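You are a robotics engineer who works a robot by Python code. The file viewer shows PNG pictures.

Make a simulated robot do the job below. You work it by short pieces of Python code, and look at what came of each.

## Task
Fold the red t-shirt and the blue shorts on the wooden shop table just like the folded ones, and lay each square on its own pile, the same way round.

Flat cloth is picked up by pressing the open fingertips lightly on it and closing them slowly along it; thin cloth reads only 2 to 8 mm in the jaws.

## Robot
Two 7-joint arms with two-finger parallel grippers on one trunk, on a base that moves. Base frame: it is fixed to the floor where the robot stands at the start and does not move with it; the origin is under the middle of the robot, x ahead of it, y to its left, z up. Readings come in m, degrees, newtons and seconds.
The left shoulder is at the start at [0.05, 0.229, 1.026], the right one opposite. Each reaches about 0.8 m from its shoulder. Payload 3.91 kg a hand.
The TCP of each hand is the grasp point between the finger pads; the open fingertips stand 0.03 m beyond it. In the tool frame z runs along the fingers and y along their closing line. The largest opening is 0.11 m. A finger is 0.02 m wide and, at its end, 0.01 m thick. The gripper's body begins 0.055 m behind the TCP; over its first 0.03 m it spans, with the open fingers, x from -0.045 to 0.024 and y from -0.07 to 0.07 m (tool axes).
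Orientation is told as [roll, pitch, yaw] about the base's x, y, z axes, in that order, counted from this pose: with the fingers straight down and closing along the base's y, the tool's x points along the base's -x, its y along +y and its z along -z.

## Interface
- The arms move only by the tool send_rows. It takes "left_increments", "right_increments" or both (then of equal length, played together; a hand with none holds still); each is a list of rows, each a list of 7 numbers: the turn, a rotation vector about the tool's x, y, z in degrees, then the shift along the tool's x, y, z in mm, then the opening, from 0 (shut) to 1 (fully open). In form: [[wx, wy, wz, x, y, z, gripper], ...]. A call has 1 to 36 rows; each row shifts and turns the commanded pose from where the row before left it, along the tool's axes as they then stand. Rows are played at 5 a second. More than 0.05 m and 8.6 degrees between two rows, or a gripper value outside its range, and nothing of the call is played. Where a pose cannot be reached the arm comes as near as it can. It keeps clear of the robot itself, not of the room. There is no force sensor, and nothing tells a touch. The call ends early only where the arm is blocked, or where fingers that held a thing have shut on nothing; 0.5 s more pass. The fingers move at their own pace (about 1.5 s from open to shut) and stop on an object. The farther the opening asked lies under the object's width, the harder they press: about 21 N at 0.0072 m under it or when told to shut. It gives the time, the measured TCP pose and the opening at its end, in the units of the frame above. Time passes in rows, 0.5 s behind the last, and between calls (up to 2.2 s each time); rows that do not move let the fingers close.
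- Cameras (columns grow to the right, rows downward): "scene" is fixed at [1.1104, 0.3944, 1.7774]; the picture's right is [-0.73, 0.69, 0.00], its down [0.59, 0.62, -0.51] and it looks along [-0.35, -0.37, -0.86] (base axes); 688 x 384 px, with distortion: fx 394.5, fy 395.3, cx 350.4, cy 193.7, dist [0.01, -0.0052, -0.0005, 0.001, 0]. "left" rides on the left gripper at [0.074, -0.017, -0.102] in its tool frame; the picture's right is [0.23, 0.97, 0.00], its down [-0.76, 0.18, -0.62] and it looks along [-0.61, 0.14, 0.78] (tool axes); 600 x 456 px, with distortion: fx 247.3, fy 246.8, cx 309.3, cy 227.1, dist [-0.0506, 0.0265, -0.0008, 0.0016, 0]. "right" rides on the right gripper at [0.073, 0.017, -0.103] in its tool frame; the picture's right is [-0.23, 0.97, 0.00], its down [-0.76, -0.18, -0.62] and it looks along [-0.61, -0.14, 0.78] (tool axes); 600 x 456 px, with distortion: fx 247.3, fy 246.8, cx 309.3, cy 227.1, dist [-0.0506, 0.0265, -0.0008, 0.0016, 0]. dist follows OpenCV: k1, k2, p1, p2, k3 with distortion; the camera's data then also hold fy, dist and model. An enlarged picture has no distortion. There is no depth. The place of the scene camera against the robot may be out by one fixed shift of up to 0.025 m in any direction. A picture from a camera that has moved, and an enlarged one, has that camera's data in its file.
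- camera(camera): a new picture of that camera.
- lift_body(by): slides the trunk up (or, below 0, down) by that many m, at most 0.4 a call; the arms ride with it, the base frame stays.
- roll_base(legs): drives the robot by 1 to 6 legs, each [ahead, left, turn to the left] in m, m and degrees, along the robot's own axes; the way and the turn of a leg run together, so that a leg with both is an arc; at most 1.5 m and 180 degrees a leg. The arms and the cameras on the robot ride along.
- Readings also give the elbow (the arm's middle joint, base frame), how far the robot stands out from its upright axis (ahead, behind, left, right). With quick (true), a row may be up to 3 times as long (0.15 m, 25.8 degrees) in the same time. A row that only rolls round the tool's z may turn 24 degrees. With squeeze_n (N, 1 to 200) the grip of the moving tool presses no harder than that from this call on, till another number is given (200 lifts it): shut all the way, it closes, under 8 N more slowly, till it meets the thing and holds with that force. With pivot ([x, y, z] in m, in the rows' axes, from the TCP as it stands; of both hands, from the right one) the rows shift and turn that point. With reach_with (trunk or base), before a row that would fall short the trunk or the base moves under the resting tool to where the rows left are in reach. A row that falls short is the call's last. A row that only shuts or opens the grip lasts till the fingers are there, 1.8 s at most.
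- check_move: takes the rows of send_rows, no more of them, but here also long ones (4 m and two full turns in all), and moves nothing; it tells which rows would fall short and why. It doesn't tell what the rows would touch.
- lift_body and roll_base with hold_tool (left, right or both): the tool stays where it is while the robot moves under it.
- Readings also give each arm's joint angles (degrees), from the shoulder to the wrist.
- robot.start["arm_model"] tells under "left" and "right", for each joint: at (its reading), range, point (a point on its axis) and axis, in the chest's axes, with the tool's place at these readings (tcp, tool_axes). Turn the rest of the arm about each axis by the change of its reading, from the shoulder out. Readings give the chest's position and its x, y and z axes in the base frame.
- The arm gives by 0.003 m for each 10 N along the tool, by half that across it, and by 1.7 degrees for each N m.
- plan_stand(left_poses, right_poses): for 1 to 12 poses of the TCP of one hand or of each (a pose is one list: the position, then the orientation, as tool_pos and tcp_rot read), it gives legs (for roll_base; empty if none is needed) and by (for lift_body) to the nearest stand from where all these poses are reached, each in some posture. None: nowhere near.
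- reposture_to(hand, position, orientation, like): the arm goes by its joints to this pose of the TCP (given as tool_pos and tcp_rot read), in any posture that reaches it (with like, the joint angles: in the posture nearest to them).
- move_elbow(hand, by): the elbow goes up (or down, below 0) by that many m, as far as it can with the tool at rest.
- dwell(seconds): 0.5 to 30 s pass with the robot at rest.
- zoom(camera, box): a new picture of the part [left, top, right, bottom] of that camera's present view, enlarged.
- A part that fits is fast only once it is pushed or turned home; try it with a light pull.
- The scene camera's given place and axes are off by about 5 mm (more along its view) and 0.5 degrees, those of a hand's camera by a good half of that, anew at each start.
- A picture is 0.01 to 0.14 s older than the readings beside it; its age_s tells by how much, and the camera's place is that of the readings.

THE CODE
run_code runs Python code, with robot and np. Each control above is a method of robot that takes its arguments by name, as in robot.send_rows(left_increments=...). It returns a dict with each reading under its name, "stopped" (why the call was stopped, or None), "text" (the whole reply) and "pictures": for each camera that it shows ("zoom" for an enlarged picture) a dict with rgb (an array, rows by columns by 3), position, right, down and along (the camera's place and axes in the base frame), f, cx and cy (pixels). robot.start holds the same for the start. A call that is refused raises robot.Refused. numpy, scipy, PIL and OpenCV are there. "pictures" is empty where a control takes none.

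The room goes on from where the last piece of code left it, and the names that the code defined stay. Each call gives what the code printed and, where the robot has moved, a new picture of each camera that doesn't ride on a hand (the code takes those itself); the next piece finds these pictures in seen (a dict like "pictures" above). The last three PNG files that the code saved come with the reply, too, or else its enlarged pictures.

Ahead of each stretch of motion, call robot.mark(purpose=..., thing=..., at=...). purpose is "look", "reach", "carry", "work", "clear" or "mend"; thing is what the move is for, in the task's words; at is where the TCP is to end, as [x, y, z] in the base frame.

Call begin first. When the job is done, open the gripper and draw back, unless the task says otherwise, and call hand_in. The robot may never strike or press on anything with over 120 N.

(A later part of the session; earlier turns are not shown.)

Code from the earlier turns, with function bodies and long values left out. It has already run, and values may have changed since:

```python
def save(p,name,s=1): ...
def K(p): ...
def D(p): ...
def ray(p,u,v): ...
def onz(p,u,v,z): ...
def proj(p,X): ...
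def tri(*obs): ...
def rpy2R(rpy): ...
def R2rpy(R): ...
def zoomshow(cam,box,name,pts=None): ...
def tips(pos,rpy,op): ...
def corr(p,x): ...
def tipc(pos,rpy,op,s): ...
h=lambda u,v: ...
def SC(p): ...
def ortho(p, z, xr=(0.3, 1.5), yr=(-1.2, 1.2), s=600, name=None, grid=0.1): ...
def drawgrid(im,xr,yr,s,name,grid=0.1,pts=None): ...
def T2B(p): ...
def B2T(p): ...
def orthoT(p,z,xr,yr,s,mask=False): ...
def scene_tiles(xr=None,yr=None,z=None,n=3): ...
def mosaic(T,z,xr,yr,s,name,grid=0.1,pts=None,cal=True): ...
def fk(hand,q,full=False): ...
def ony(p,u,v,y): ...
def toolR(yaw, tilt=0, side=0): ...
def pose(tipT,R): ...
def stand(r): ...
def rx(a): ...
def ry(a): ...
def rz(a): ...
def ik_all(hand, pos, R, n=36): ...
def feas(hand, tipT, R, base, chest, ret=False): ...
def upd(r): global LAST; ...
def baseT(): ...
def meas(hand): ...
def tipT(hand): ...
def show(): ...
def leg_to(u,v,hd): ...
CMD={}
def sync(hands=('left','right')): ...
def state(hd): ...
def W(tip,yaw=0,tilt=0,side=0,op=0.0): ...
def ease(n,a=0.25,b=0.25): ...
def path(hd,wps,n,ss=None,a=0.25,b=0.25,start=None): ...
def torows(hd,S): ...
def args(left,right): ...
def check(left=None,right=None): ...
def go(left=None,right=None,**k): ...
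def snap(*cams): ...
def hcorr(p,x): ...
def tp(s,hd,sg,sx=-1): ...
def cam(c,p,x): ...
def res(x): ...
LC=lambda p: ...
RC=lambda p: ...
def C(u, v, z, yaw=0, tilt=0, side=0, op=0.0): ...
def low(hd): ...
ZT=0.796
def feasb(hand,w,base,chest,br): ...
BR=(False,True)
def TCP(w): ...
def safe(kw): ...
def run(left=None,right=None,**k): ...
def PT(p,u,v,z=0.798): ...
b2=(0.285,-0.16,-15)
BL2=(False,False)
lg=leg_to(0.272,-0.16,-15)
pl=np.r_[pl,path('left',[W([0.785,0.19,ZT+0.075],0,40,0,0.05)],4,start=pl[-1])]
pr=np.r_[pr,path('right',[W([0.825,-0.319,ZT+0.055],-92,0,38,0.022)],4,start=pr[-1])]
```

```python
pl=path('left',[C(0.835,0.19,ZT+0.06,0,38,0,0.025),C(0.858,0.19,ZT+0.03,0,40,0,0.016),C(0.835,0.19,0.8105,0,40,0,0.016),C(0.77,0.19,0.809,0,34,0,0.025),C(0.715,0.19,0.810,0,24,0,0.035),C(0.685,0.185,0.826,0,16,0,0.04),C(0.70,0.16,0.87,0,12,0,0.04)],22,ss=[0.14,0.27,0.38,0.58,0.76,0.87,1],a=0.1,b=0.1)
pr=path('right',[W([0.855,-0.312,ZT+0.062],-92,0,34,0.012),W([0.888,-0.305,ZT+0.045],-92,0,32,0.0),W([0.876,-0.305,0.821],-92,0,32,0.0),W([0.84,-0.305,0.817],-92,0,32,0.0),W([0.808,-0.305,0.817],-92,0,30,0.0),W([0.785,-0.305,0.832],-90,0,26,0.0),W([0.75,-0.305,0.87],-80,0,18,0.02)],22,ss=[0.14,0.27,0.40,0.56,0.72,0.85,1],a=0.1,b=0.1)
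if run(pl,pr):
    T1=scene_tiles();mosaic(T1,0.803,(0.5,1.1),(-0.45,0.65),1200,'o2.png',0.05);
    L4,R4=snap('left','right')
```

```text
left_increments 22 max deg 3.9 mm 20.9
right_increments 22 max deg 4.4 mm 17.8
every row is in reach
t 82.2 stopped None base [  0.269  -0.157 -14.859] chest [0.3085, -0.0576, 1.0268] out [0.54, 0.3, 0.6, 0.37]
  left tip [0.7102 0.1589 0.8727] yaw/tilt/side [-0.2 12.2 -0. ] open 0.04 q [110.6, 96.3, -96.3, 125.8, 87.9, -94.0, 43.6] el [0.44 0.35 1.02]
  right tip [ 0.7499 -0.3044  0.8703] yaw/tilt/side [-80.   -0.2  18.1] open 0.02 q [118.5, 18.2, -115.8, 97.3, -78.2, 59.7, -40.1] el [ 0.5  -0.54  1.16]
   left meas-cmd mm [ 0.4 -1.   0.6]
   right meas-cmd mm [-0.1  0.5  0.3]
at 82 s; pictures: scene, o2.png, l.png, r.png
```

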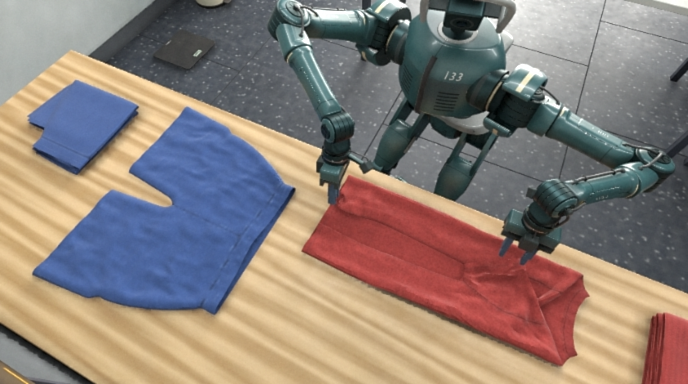

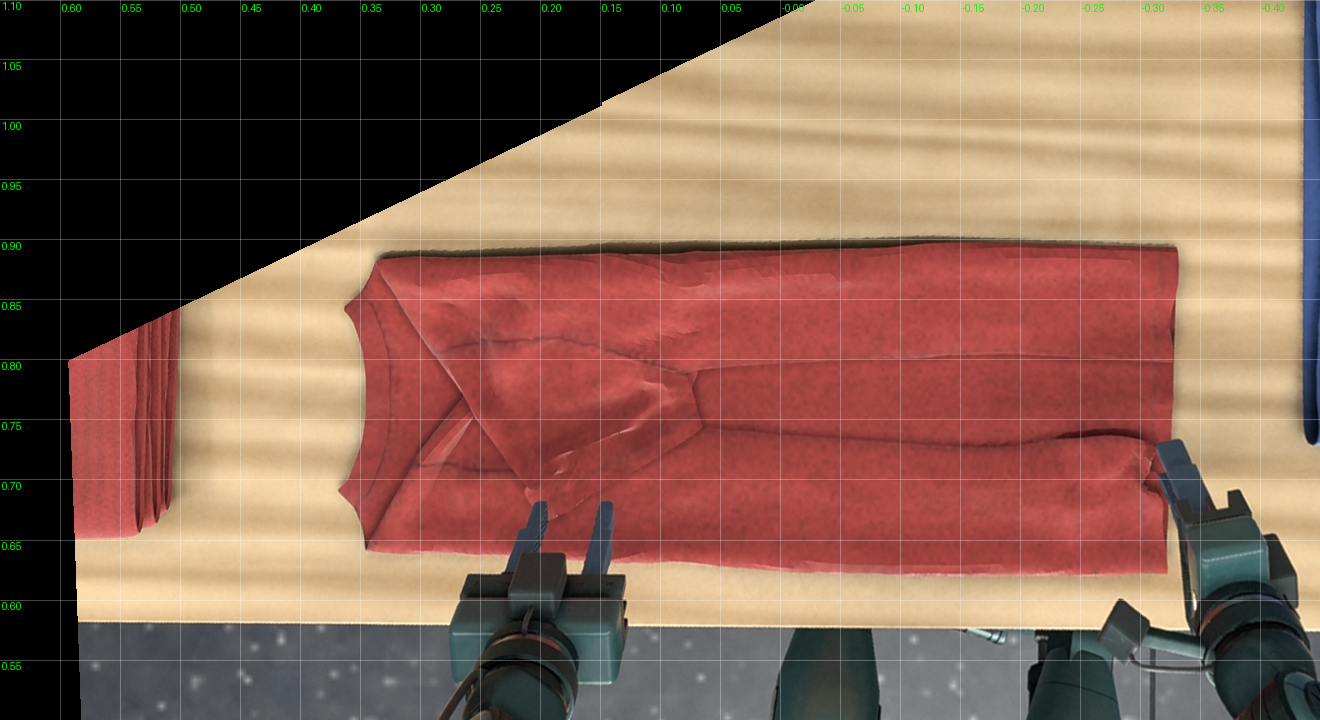

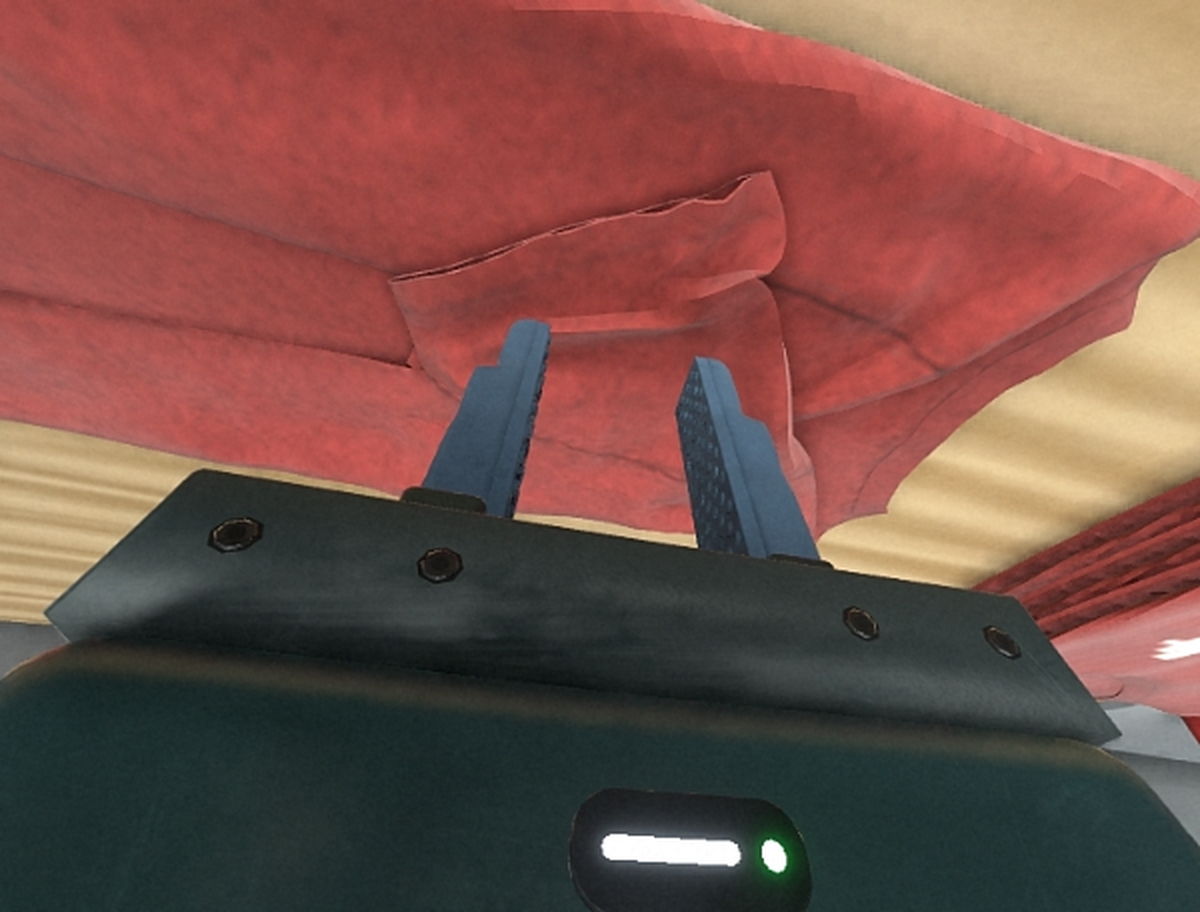

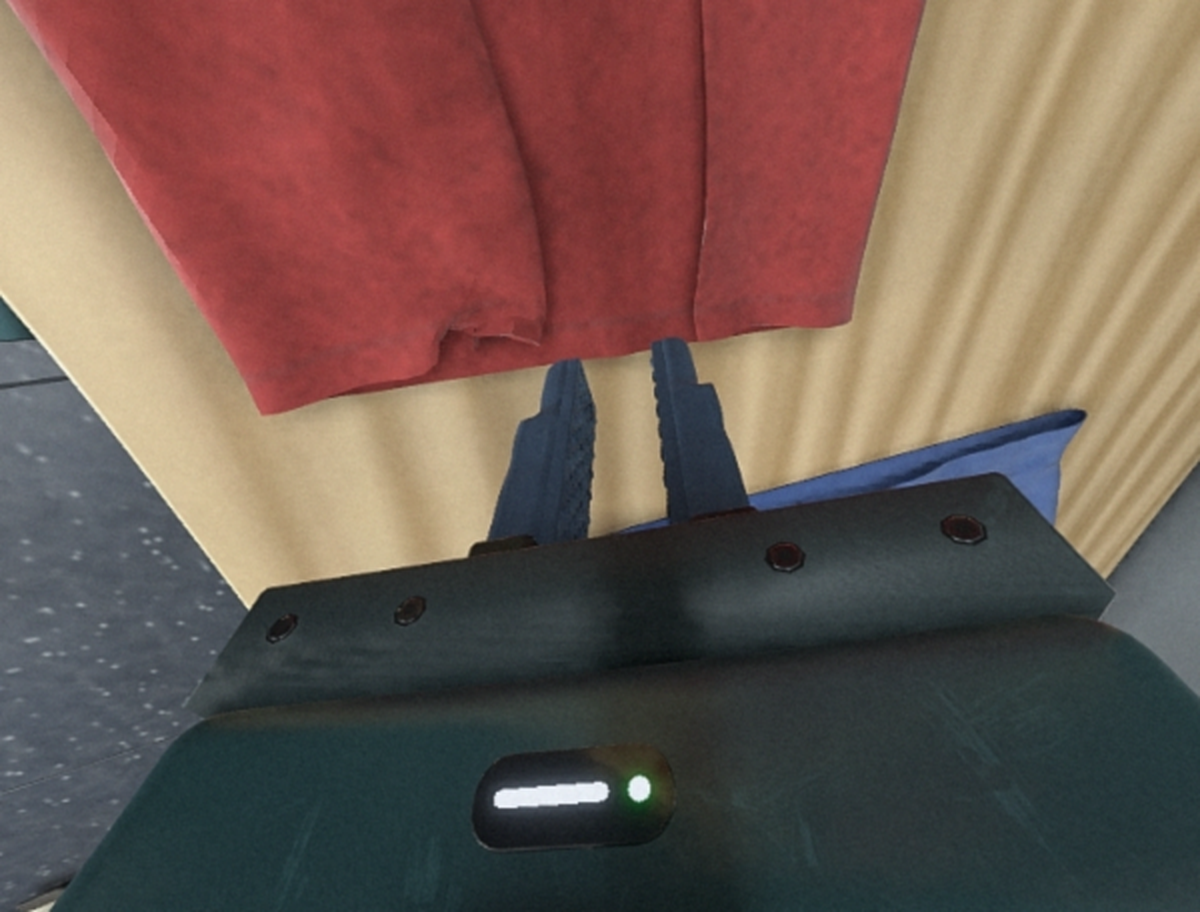

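```python
b=tuple(baseT());print(b)
def fe(hand,w,b,ch=1.027,br=None):
    s=feas(hand,w[:3],toolR(*w[3:6]),b,ch,True)
    br=br or ((False,False) if hand=='left' else (False,True))
    s=[x for x in s if (x[0][1]>90)==br[0] and (x[0][5]>0)==br[1]]
    if not s: return None
    x=max(s,key=lambda x:x[2]);return int(x[2])
for t in(10,15,20):
    print(t,fe('left',C(0.863,-0.304,ZT,0,t),b),fe('right',C(0.652,-0.297,ZT,0,t),b),'lift',fe('left',C(0.863,-0.15,ZT+.2,-6,t,-10),b),fe('right',C(0.652,-0.17,ZT+.2,-6,t,-10),b))
for be in[(0.27,0.26,0),(0.28,0.30,0),(0.28,0.34,-3),(0.28,0.38,-5),(0.28,0.42,-15)]:
    print(be,[(fe('left',C(0.867,0.314,ZT+.03,0,15,sd),be),fe('right',C(0.656,0.314,ZT+.03,0,15,sd),be)) for sd in(-20,-30,-40)],'stroke end',fe('left',C(0.867,0.38,ZT+.03,0,15,-25),be),fe('right',C(0.656,0.38,ZT+.03,0,15,-25),be))
print(np.round(B2T(toolR(0,15,-30)[:,2]),2))
```

```text
(np.float64(0.2692385427367888), np.float64(-0.15743127740373053), np.float64(-14.859050412985734))
10 21 32 lift 32 17
15 24 28 lift 36 17
20 26 24 lift 37 18
(0.27, 0.26, 0) [(47, 14), (51, 7), (54, None)] stroke end 51 None
(0.28, 0.3, 0) [(43, 19), (47, 13), (51, 6)] stroke end 51 7
(0.28, 0.34, -3) [(41, 22), (46, 16), (50, 9)] stroke end 51 9
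(0.28, 0.38, -5) [(38, 26), (43, 19), (47, 13)] stroke end 51 14
(0.28, 0.42, -15) [(47, 25), (53, 18), (58, 10)] stroke end 52 12
[ 0.22 -0.5  -0.84]
at 82 s; pictures: none, as the robot has not moved
```

```python
robot.mark(purpose='reach',thing='red t-shirt',at=TCP(C(0.863,-0.304,ZT,0,15)))
pl=path('left',[C(0.81,-0.06,ZT+0.11,0,14,0,0.042),C(0.858,-0.26,ZT+0.075,0,15,0,0.042),C(0.861,-0.304,ZT+0.028,0,15,0,0.042)],18,ss=[0.42,0.8,1],a=0.2,b=0.3)
pr=path('right',[C(0.675,-0.31,ZT+0.075,-35,8,8,0.042),C(0.648,-0.298,ZT+0.055,0,15,0,0.042),C(0.648,-0.297,ZT+0.028,0,15,0,0.042)],18,ss=[0.42,0.8,1],a=0.2,b=0.3)
if run(pl,pr):
    L4,R4=snap('left','right')
    mosaic([LC(L4)],0.802,(0.75,0.95),(-0.42,-0.2),3000,'o1.png',0.01,cal=False)
```

```text
left_increments 18 max deg 0.3 mm 42.5
right_increments 18 max deg 8.3 mm 11.6
every row is in reach
t 86.1 stopped None base [  0.269  -0.157 -14.859] chest [0.3086, -0.0576, 1.0275] out [0.64, 0.3, 0.3, 0.39]
  left tip [ 0.8708 -0.3048  0.8265] yaw/tilt/side [-0.1 15.   0.1] open 0.04 q [96.2, 1.7, -100.1, 53.7, 86.9, -79.9, 67.5] el [ 0.67 -0.04  1.06]
  right tip [ 0.6572 -0.2965  0.8268] yaw/tilt/side [-0.2 15.1  0.1] open 0.0429 q [116.5, 21.3, -114.9, 116.8, -89.3, 63.0, -101.2] el [ 0.49 -0.56  1.15]
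   left meas-cmd mm [ 0.1 -0.8 -0.1]
   right meas-cmd mm [-0.5  0.4  0.2]
at 86 s; pictures: scene, l.png, r.png, o1.png
```

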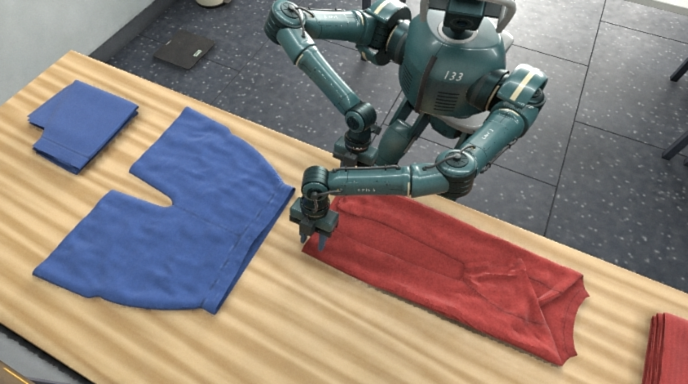

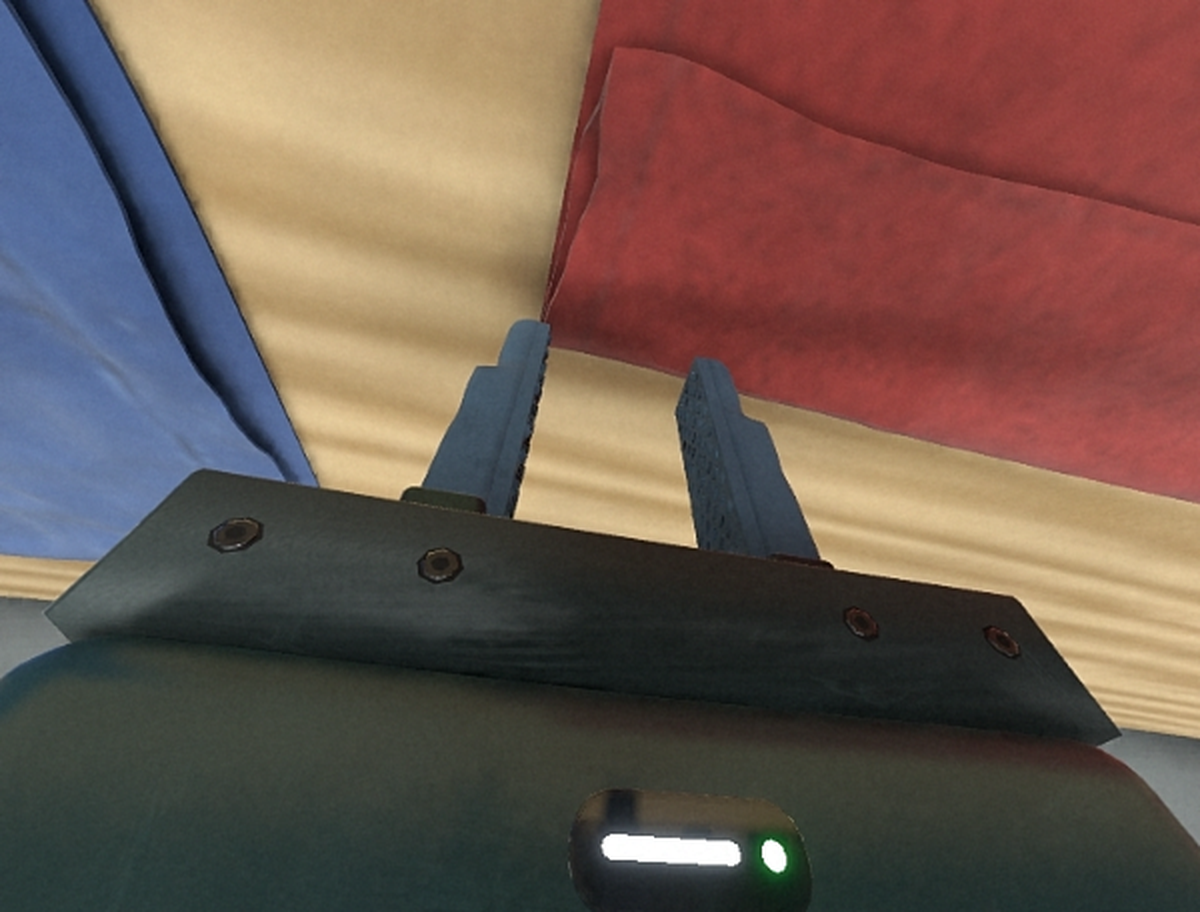

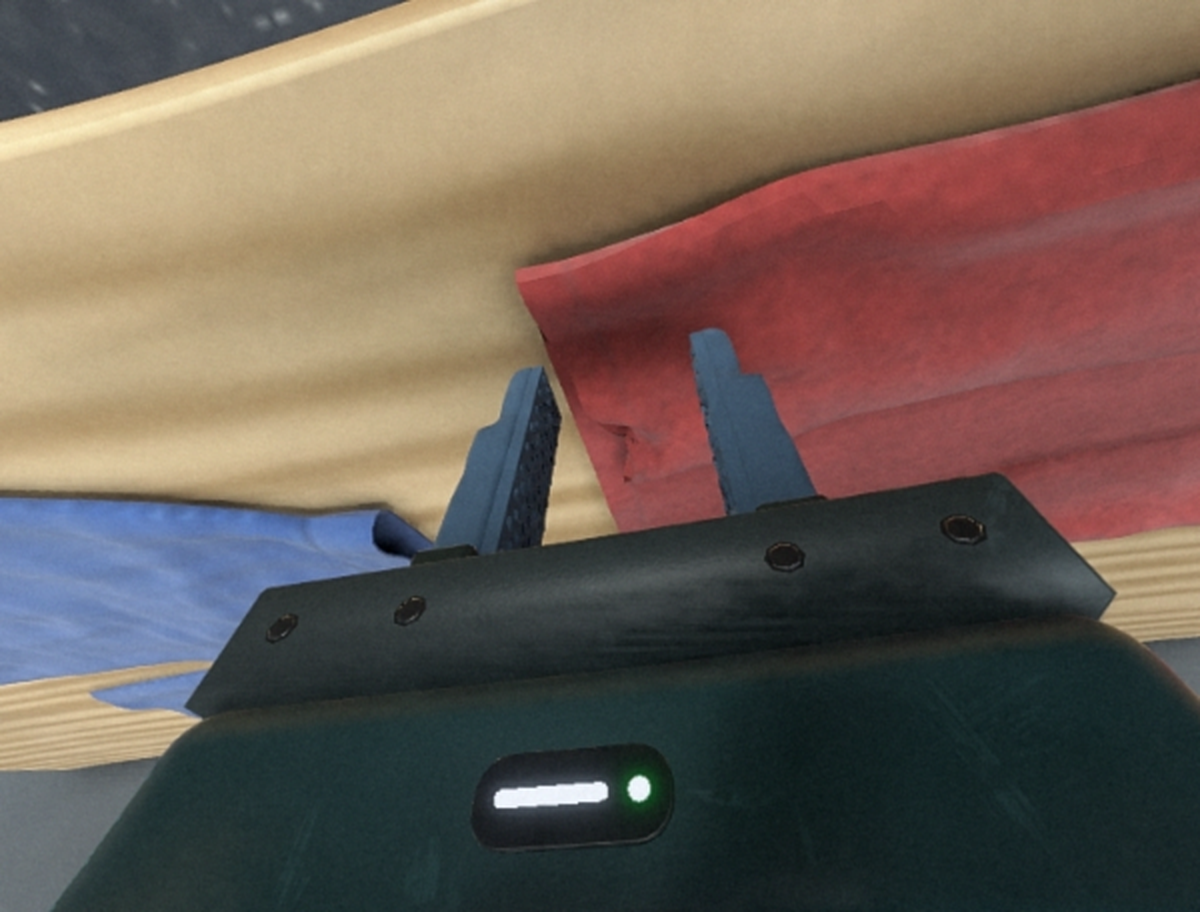

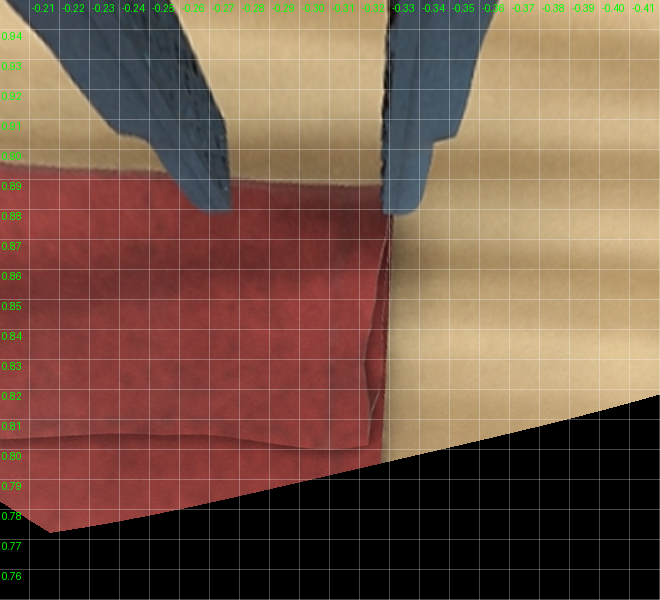

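```python
print(PT(RC(R4),516,270,0.803),PT(RC(R4),545,340,0.803),PT(RC(R4),570,405,0.803))
def give(hd): return (meas(hd)[0]-CMD[hd][0])[2]*1000
def settle(target=3.0):
    # states that bring each hand's press to about target mm
    out={}
    for hd in('left','right'):
        s=state(hd).copy();g=give(hd);s[2]-=(target-g)/1000 if g>0.9 else 0.004
        out[hd]=s
    return out
vr=float(PT(RC(R4),545,340,0.803)[1])+0.007+0.021
pl=path('left',[C(0.855,-0.301,0.795,0,15,0,0.042)],5,b=0.6);pr=path('right',[C(0.647,vr,0.799,0,15,0,0.042)],5,b=0.6)
if run(pl,pr):
    print(low('left'),low('right'))
    L4,R4=snap('left','right')
```

```text
[ 0.6275 -0.3205  0.803 ] [ 0.6548 -0.321   0.803 ] [ 0.6881 -0.3224  0.803 ]
left_increments 5 max deg 0.0 mm 8.6
right_increments 5 max deg 0.0 mm 7.3
every row is in reach
t 87.7 stopped None base [  0.269  -0.157 -14.859] chest [0.3078, -0.0575, 1.0275] out [0.64, 0.3, 0.3, 0.38]
  left tip [ 0.8652 -0.3023  0.8007] yaw/tilt/side [ 0.  15.2 -0.2] open 0.04 q [93.8, 3.1, -100.8, 56.7, 84.7, -77.6, 69.9] el [ 0.68 -0.03  1.04]
  right tip [ 0.6568 -0.2934  0.8045] yaw/tilt/side [-0.2 15.4  0. ] open 0.0411 q [113.9, 19.8, -116.6, 116.7, -93.2, 61.5, -98.4] el [ 0.5  -0.55  1.14]
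   left meas-cmd mm [ 0.5 -1.2  3.1]
   right meas-cmd mm [-0.1 -0.4  2.8]
[ 0.85559641 -0.30229514  0.79812779] [ 0.64716688 -0.29337642  0.80182158]
at 88 s; pictures: scene, l.png, r.png
```

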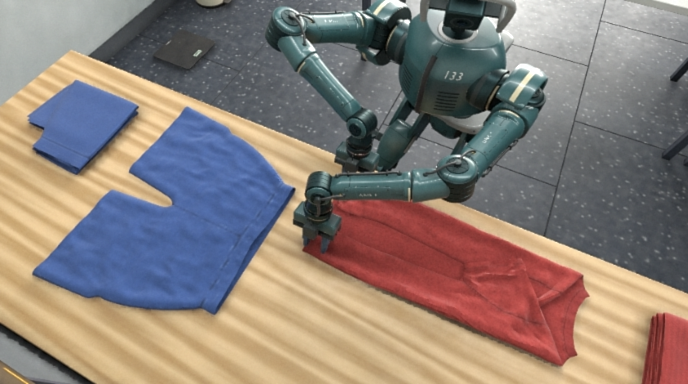

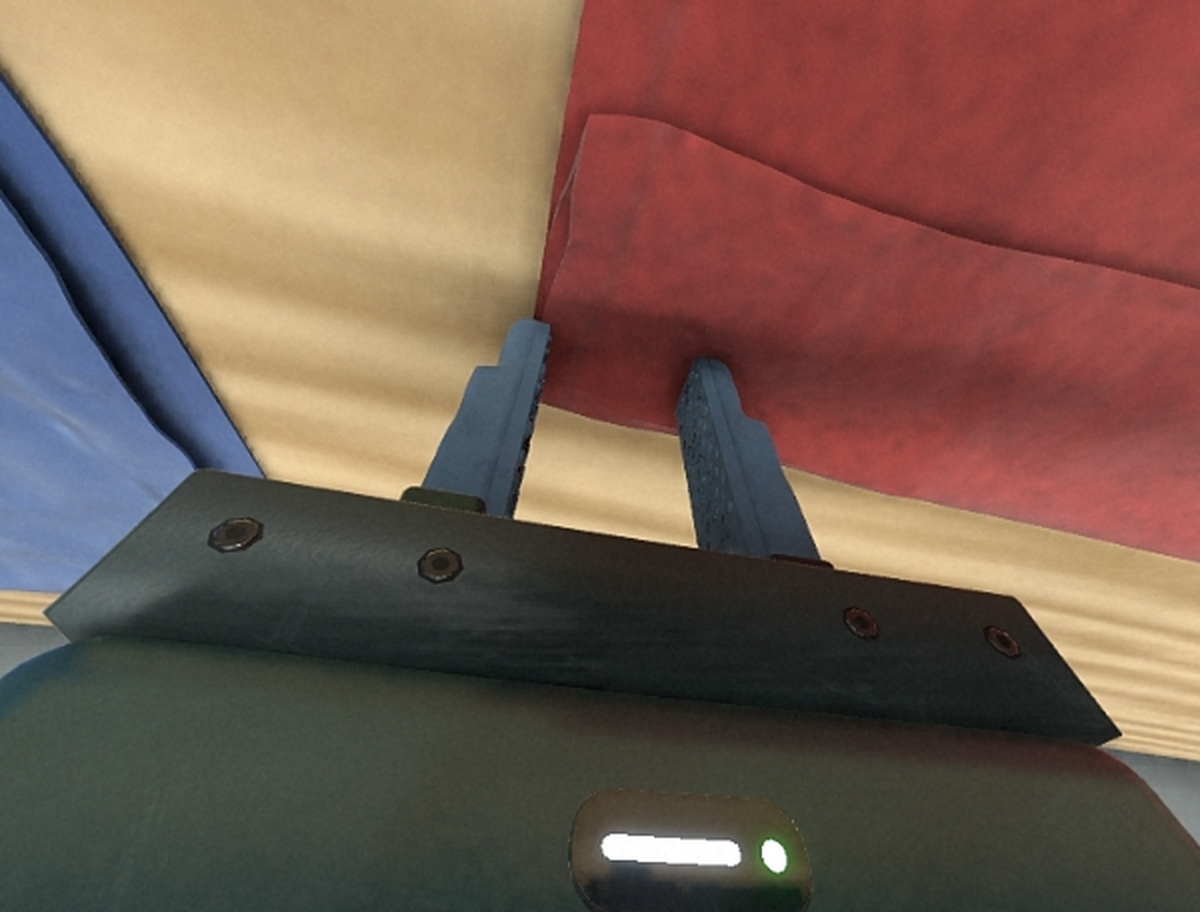

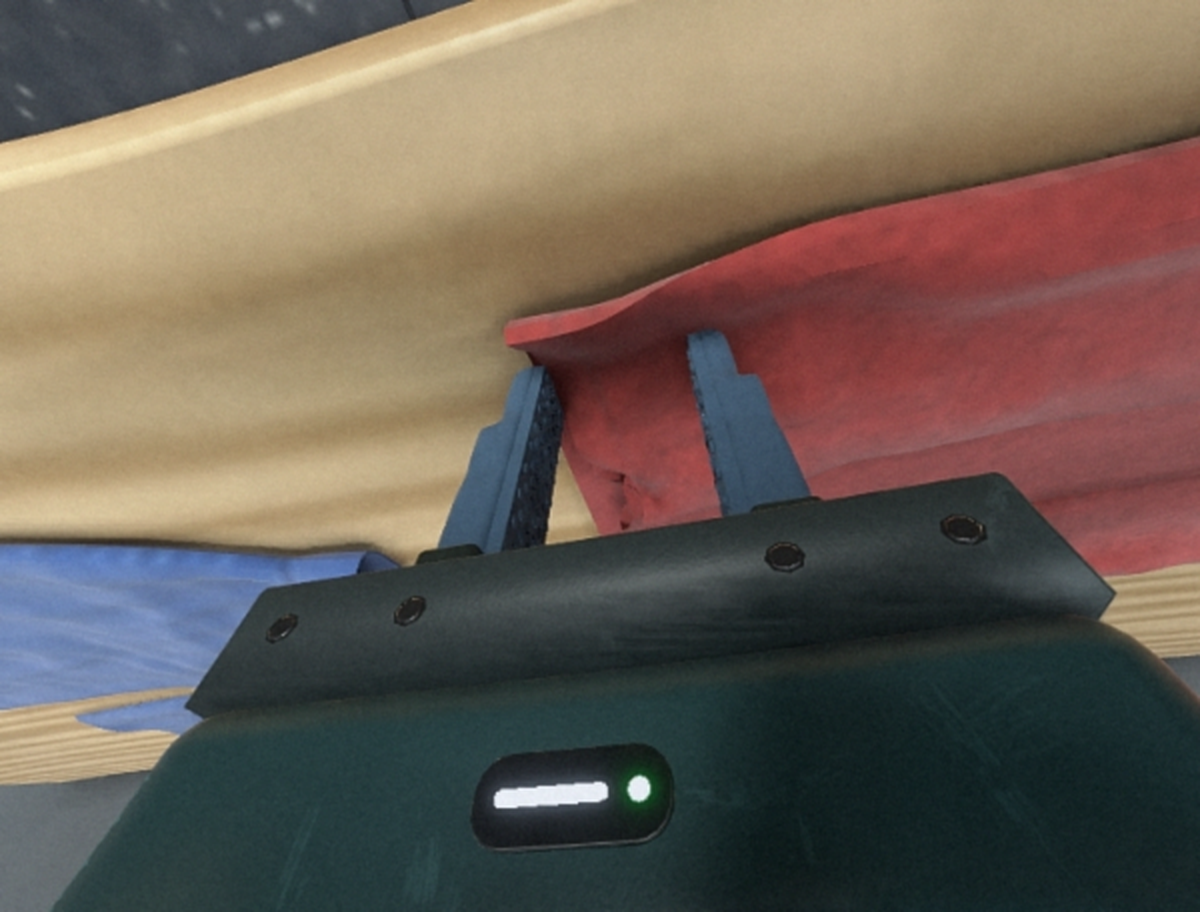

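```python
robot.mark(purpose='work',thing='red t-shirt',at=TCP(C(0.86,0.28,ZT+0.03,0,15,-25)))
def closing(hd,d,n=9):
    s=state(hd).copy();s[:3]+=d;s[6]=0
    p=path(hd,[s],n,a=0,b=0);return np.r_[p,p[-1:]]
if run(closing('left',[0,0.012,0]),closing('right',[0,0.012,0])):
    L4,R4=snap('left','right')
```

```text
left_increments 10 max deg 0.0 mm 1.3
right_increments 10 max deg 0.0 mm 1.3
every row is in reach
t 89.8 stopped None base [  0.269  -0.157 -14.859] chest [0.308, -0.0577, 1.0267] out [0.63, 0.3, 0.31, 0.37]
  left tip [ 0.8644 -0.2907  0.801 ] yaw/tilt/side [ 0.2 15.2 -0.5] open 0.0083 q [95.1, 5.7, -102.5, 60.4, 86.2, -76.4, 71.1] el [ 0.68 -0.02  1.05]
  right tip [ 0.6567 -0.282   0.8046] yaw/tilt/side [-0.1 15.3 -0.2] open 0.0083 q [113.7, 17.7, -115.7, 115.8, -92.7, 62.1, -97.4] el [ 0.51 -0.54  1.14]
   left meas-cmd mm [-0.3 -1.5  3.3]
   right meas-cmd mm [-0.1 -0.9  2.9]
at 90 s; pictures: scene, l.png, r.png
```

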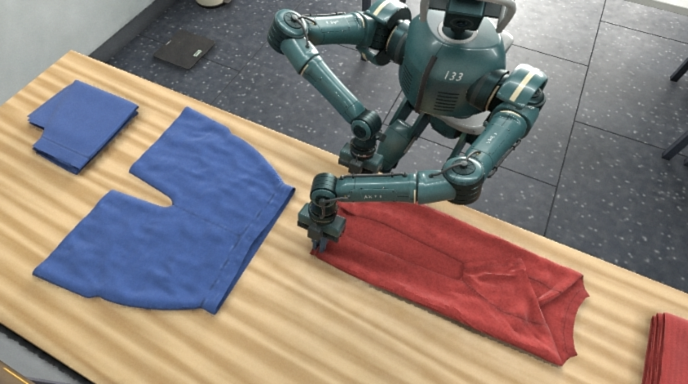

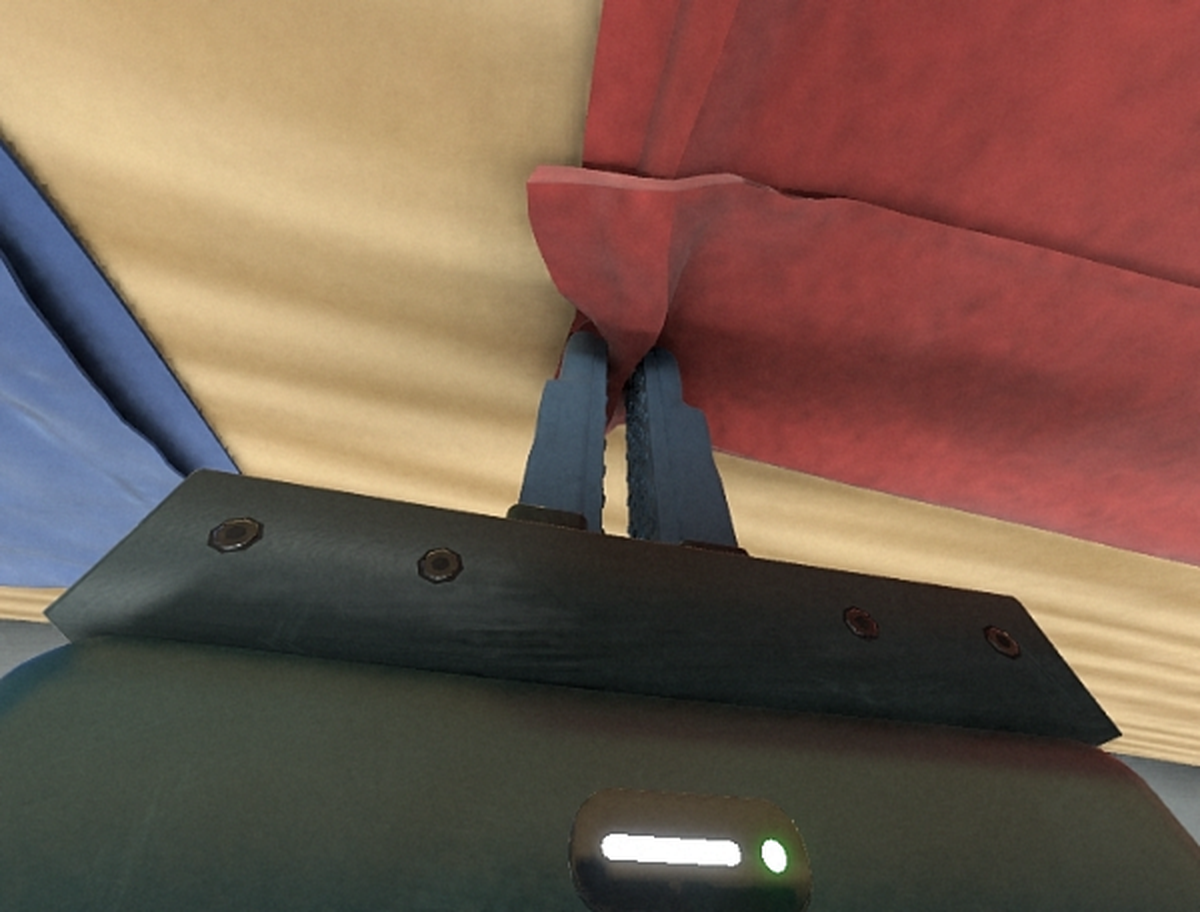

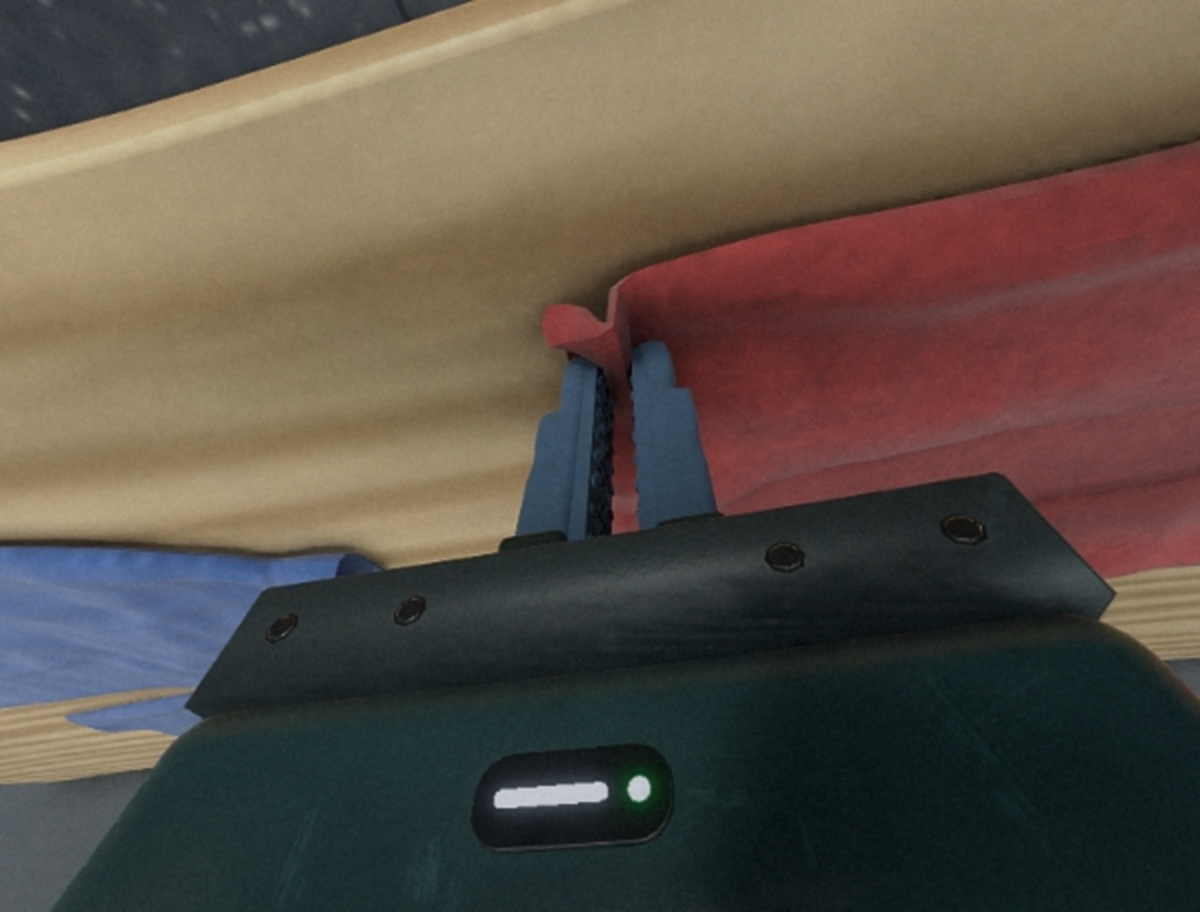

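```python
pl=path('left',[W([0.865,-0.275,ZT+0.09],0,15,-4),W([0.866,-0.25,ZT+0.205],0,15,-10)],9)
pr=path('right',[W([0.656,-0.267,ZT+0.093],0,15,-4),W([0.657,-0.244,ZT+0.208],0,15,-10)],9)
if run(pl,pr):
    T1=scene_tiles();mosaic(T1,0.801,(0.5,1.1),(-0.45,0.65),1200,'o2.png',0.05);
    L4,R4=snap('left','right')
```

```text
left_increments 9 max deg 1.7 mm 32.5
right_increments 9 max deg 1.7 mm 32.4
every row is in reach
t 92.2 stopped None base [  0.269  -0.157 -14.859] chest [0.3086, -0.0573, 1.0271] out [0.62, 0.3, 0.36, 0.31]
  left tip [ 0.866  -0.2507  1.0016] yaw/tilt/side [-0.4 14.9 -9.8] open 0.0083 q [111.0, 16.1, -90.6, 64.0, 97.3, -87.9, 61.9] el [0.67 0.04 1.14]
  right tip [ 0.6566 -0.2438  1.0047] yaw/tilt/side [ 0.1 15.1 -9.8] open 0.0081 q [132.3, 8.7, -99.1, 97.8, -66.2, 87.8, -109.0] el [ 0.48 -0.48  1.23]
   left meas-cmd mm [ 0.1 -0.8  0.7]
   right meas-cmd mm [-0.5  0.   0.7]
at 93 s; pictures: scene, o2.png, l.png, r.png
```

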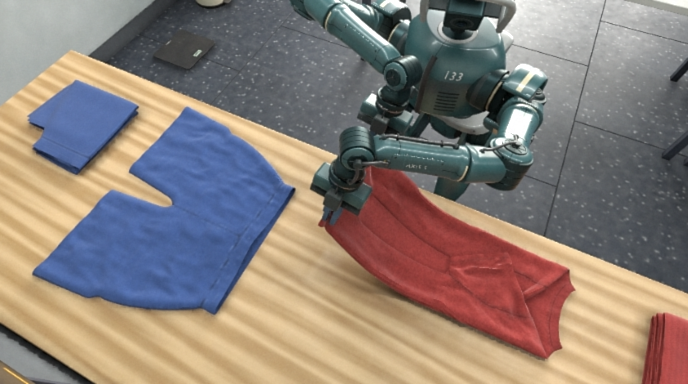

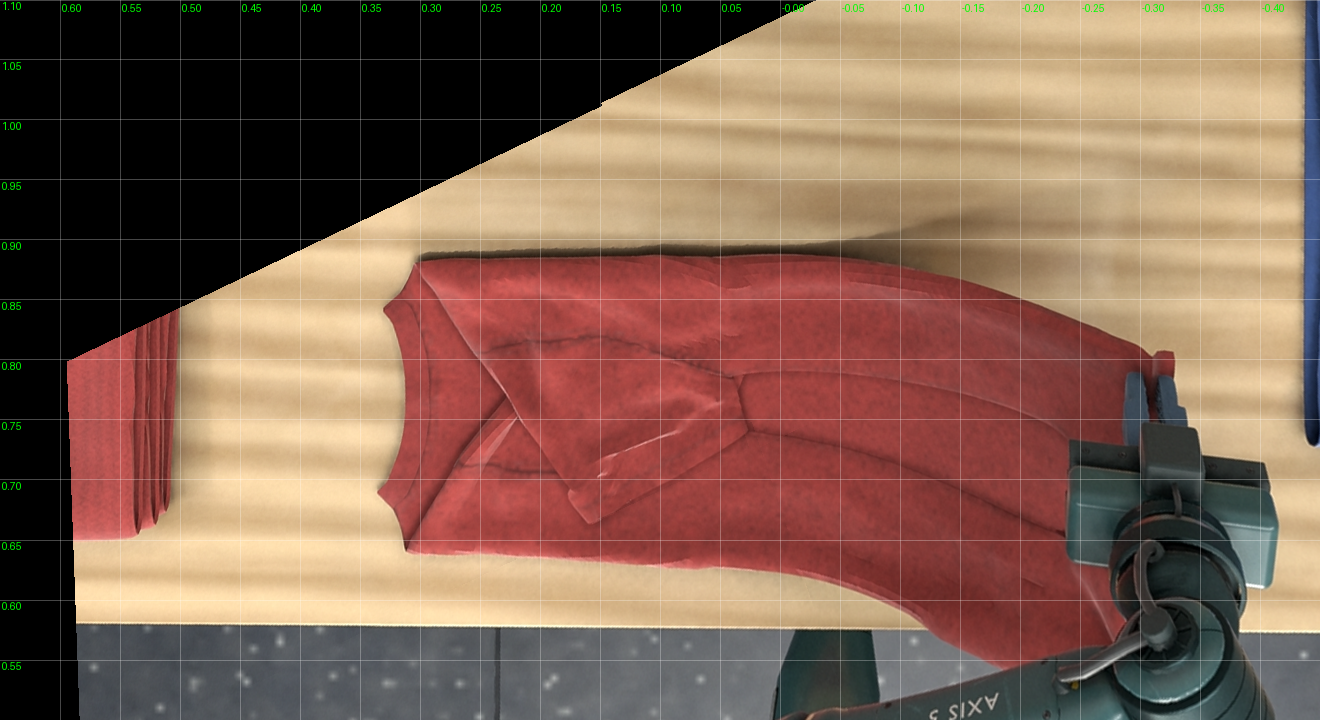

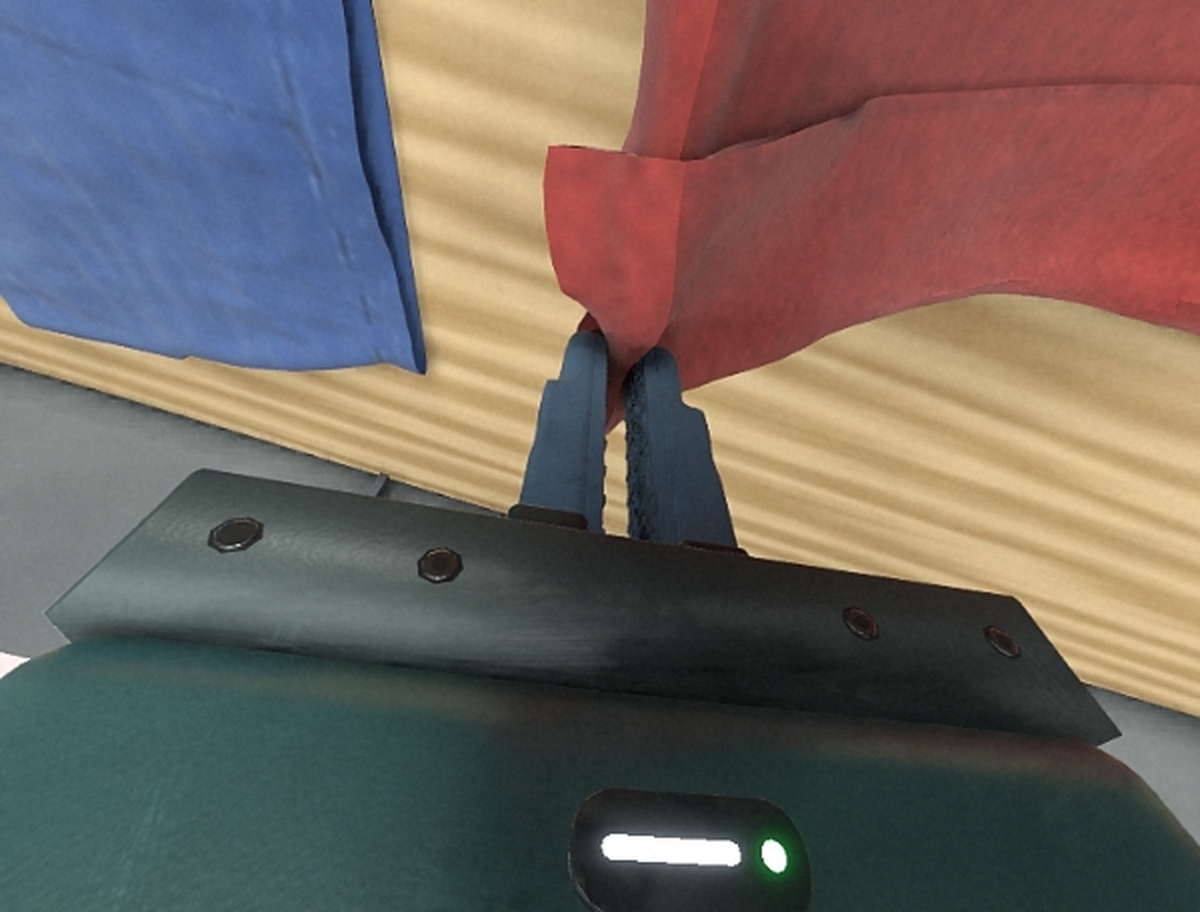

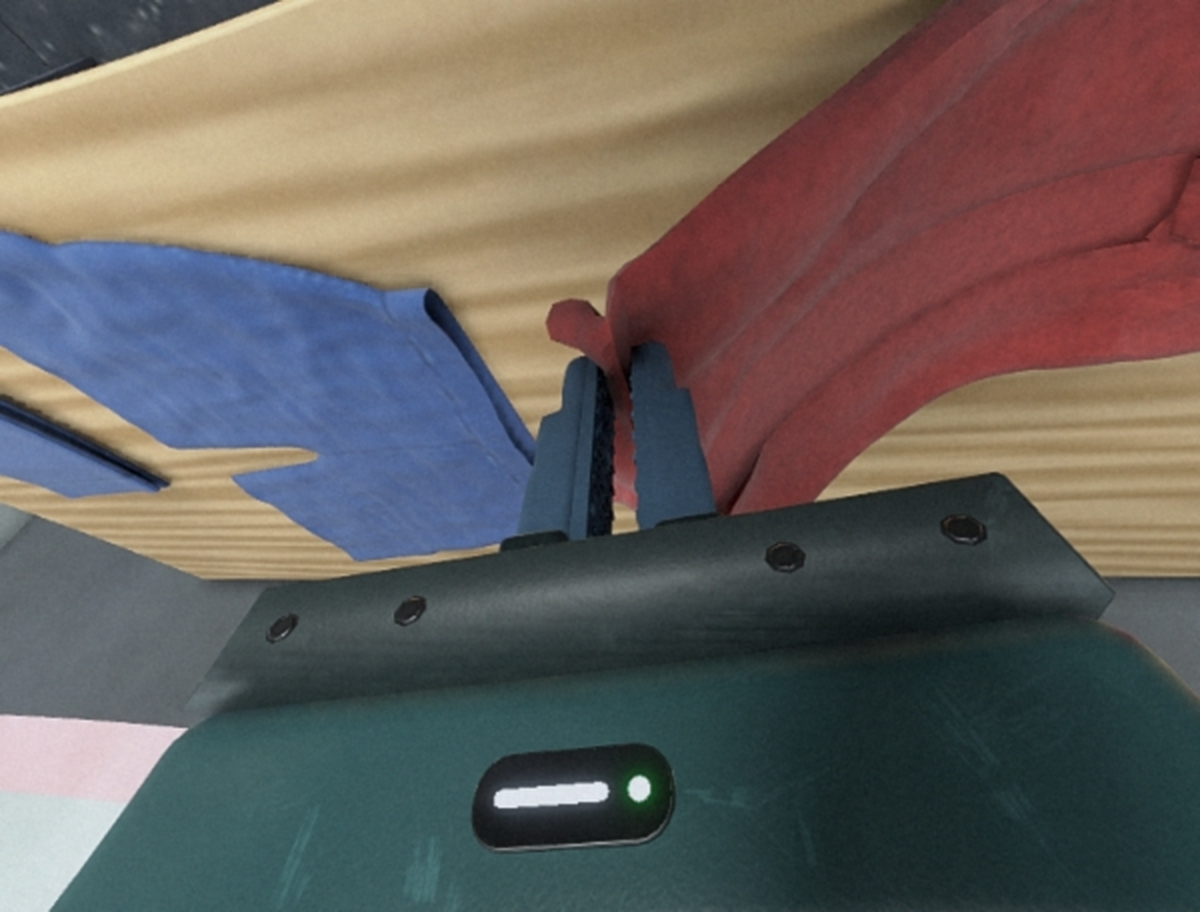

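```python
b=baseT();be=(b[0],b[1]+0.455,b[2])
print([(fe('left',C(0.86,0.28,ZT+.03,0,15,sd),be),fe('right',C(0.65,0.283,ZT+.03,0,15,sd),be)) for sd in(-15,-25,-35)])
lg=leg_to(*be);print(lg)
r=upd(robot.roll_base(legs=[lg]));show();sync()
T1=scene_tiles();mosaic(T1,0.801,(0.5,1.1),(-0.45,0.65),1200,'o2.png',0.05);
L4,R4=snap('left','right')
```

```text
[(48, 15), (53, 8), (53, 1)]
[-0.1167, 0.4398, 0.0]
t 97.0 stopped None base [  0.275   0.294 -15.059] chest [0.1513, 0.3714, 1.0272] out [0.62, 0.3, 0.36, 0.31]
  left tip [0.8662 0.2063 1.0008] yaw/tilt/side [-0.4 15.  -9.8] open 0.0083 q [111.0, 16.2, -90.6, 64.1, 97.2, -87.9, 62.0] el [0.67 0.5  1.14]
  right tip [0.6568 0.213  1.004 ] yaw/tilt/side [ 0.1 15.1 -9.8] open 0.0081 q [132.2, 8.7, -99.2, 97.9, -66.3, 87.7, -108.9] el [ 0.48 -0.02  1.23]
at 99 s; pictures: scene, o2.png, l.png, r.png
```

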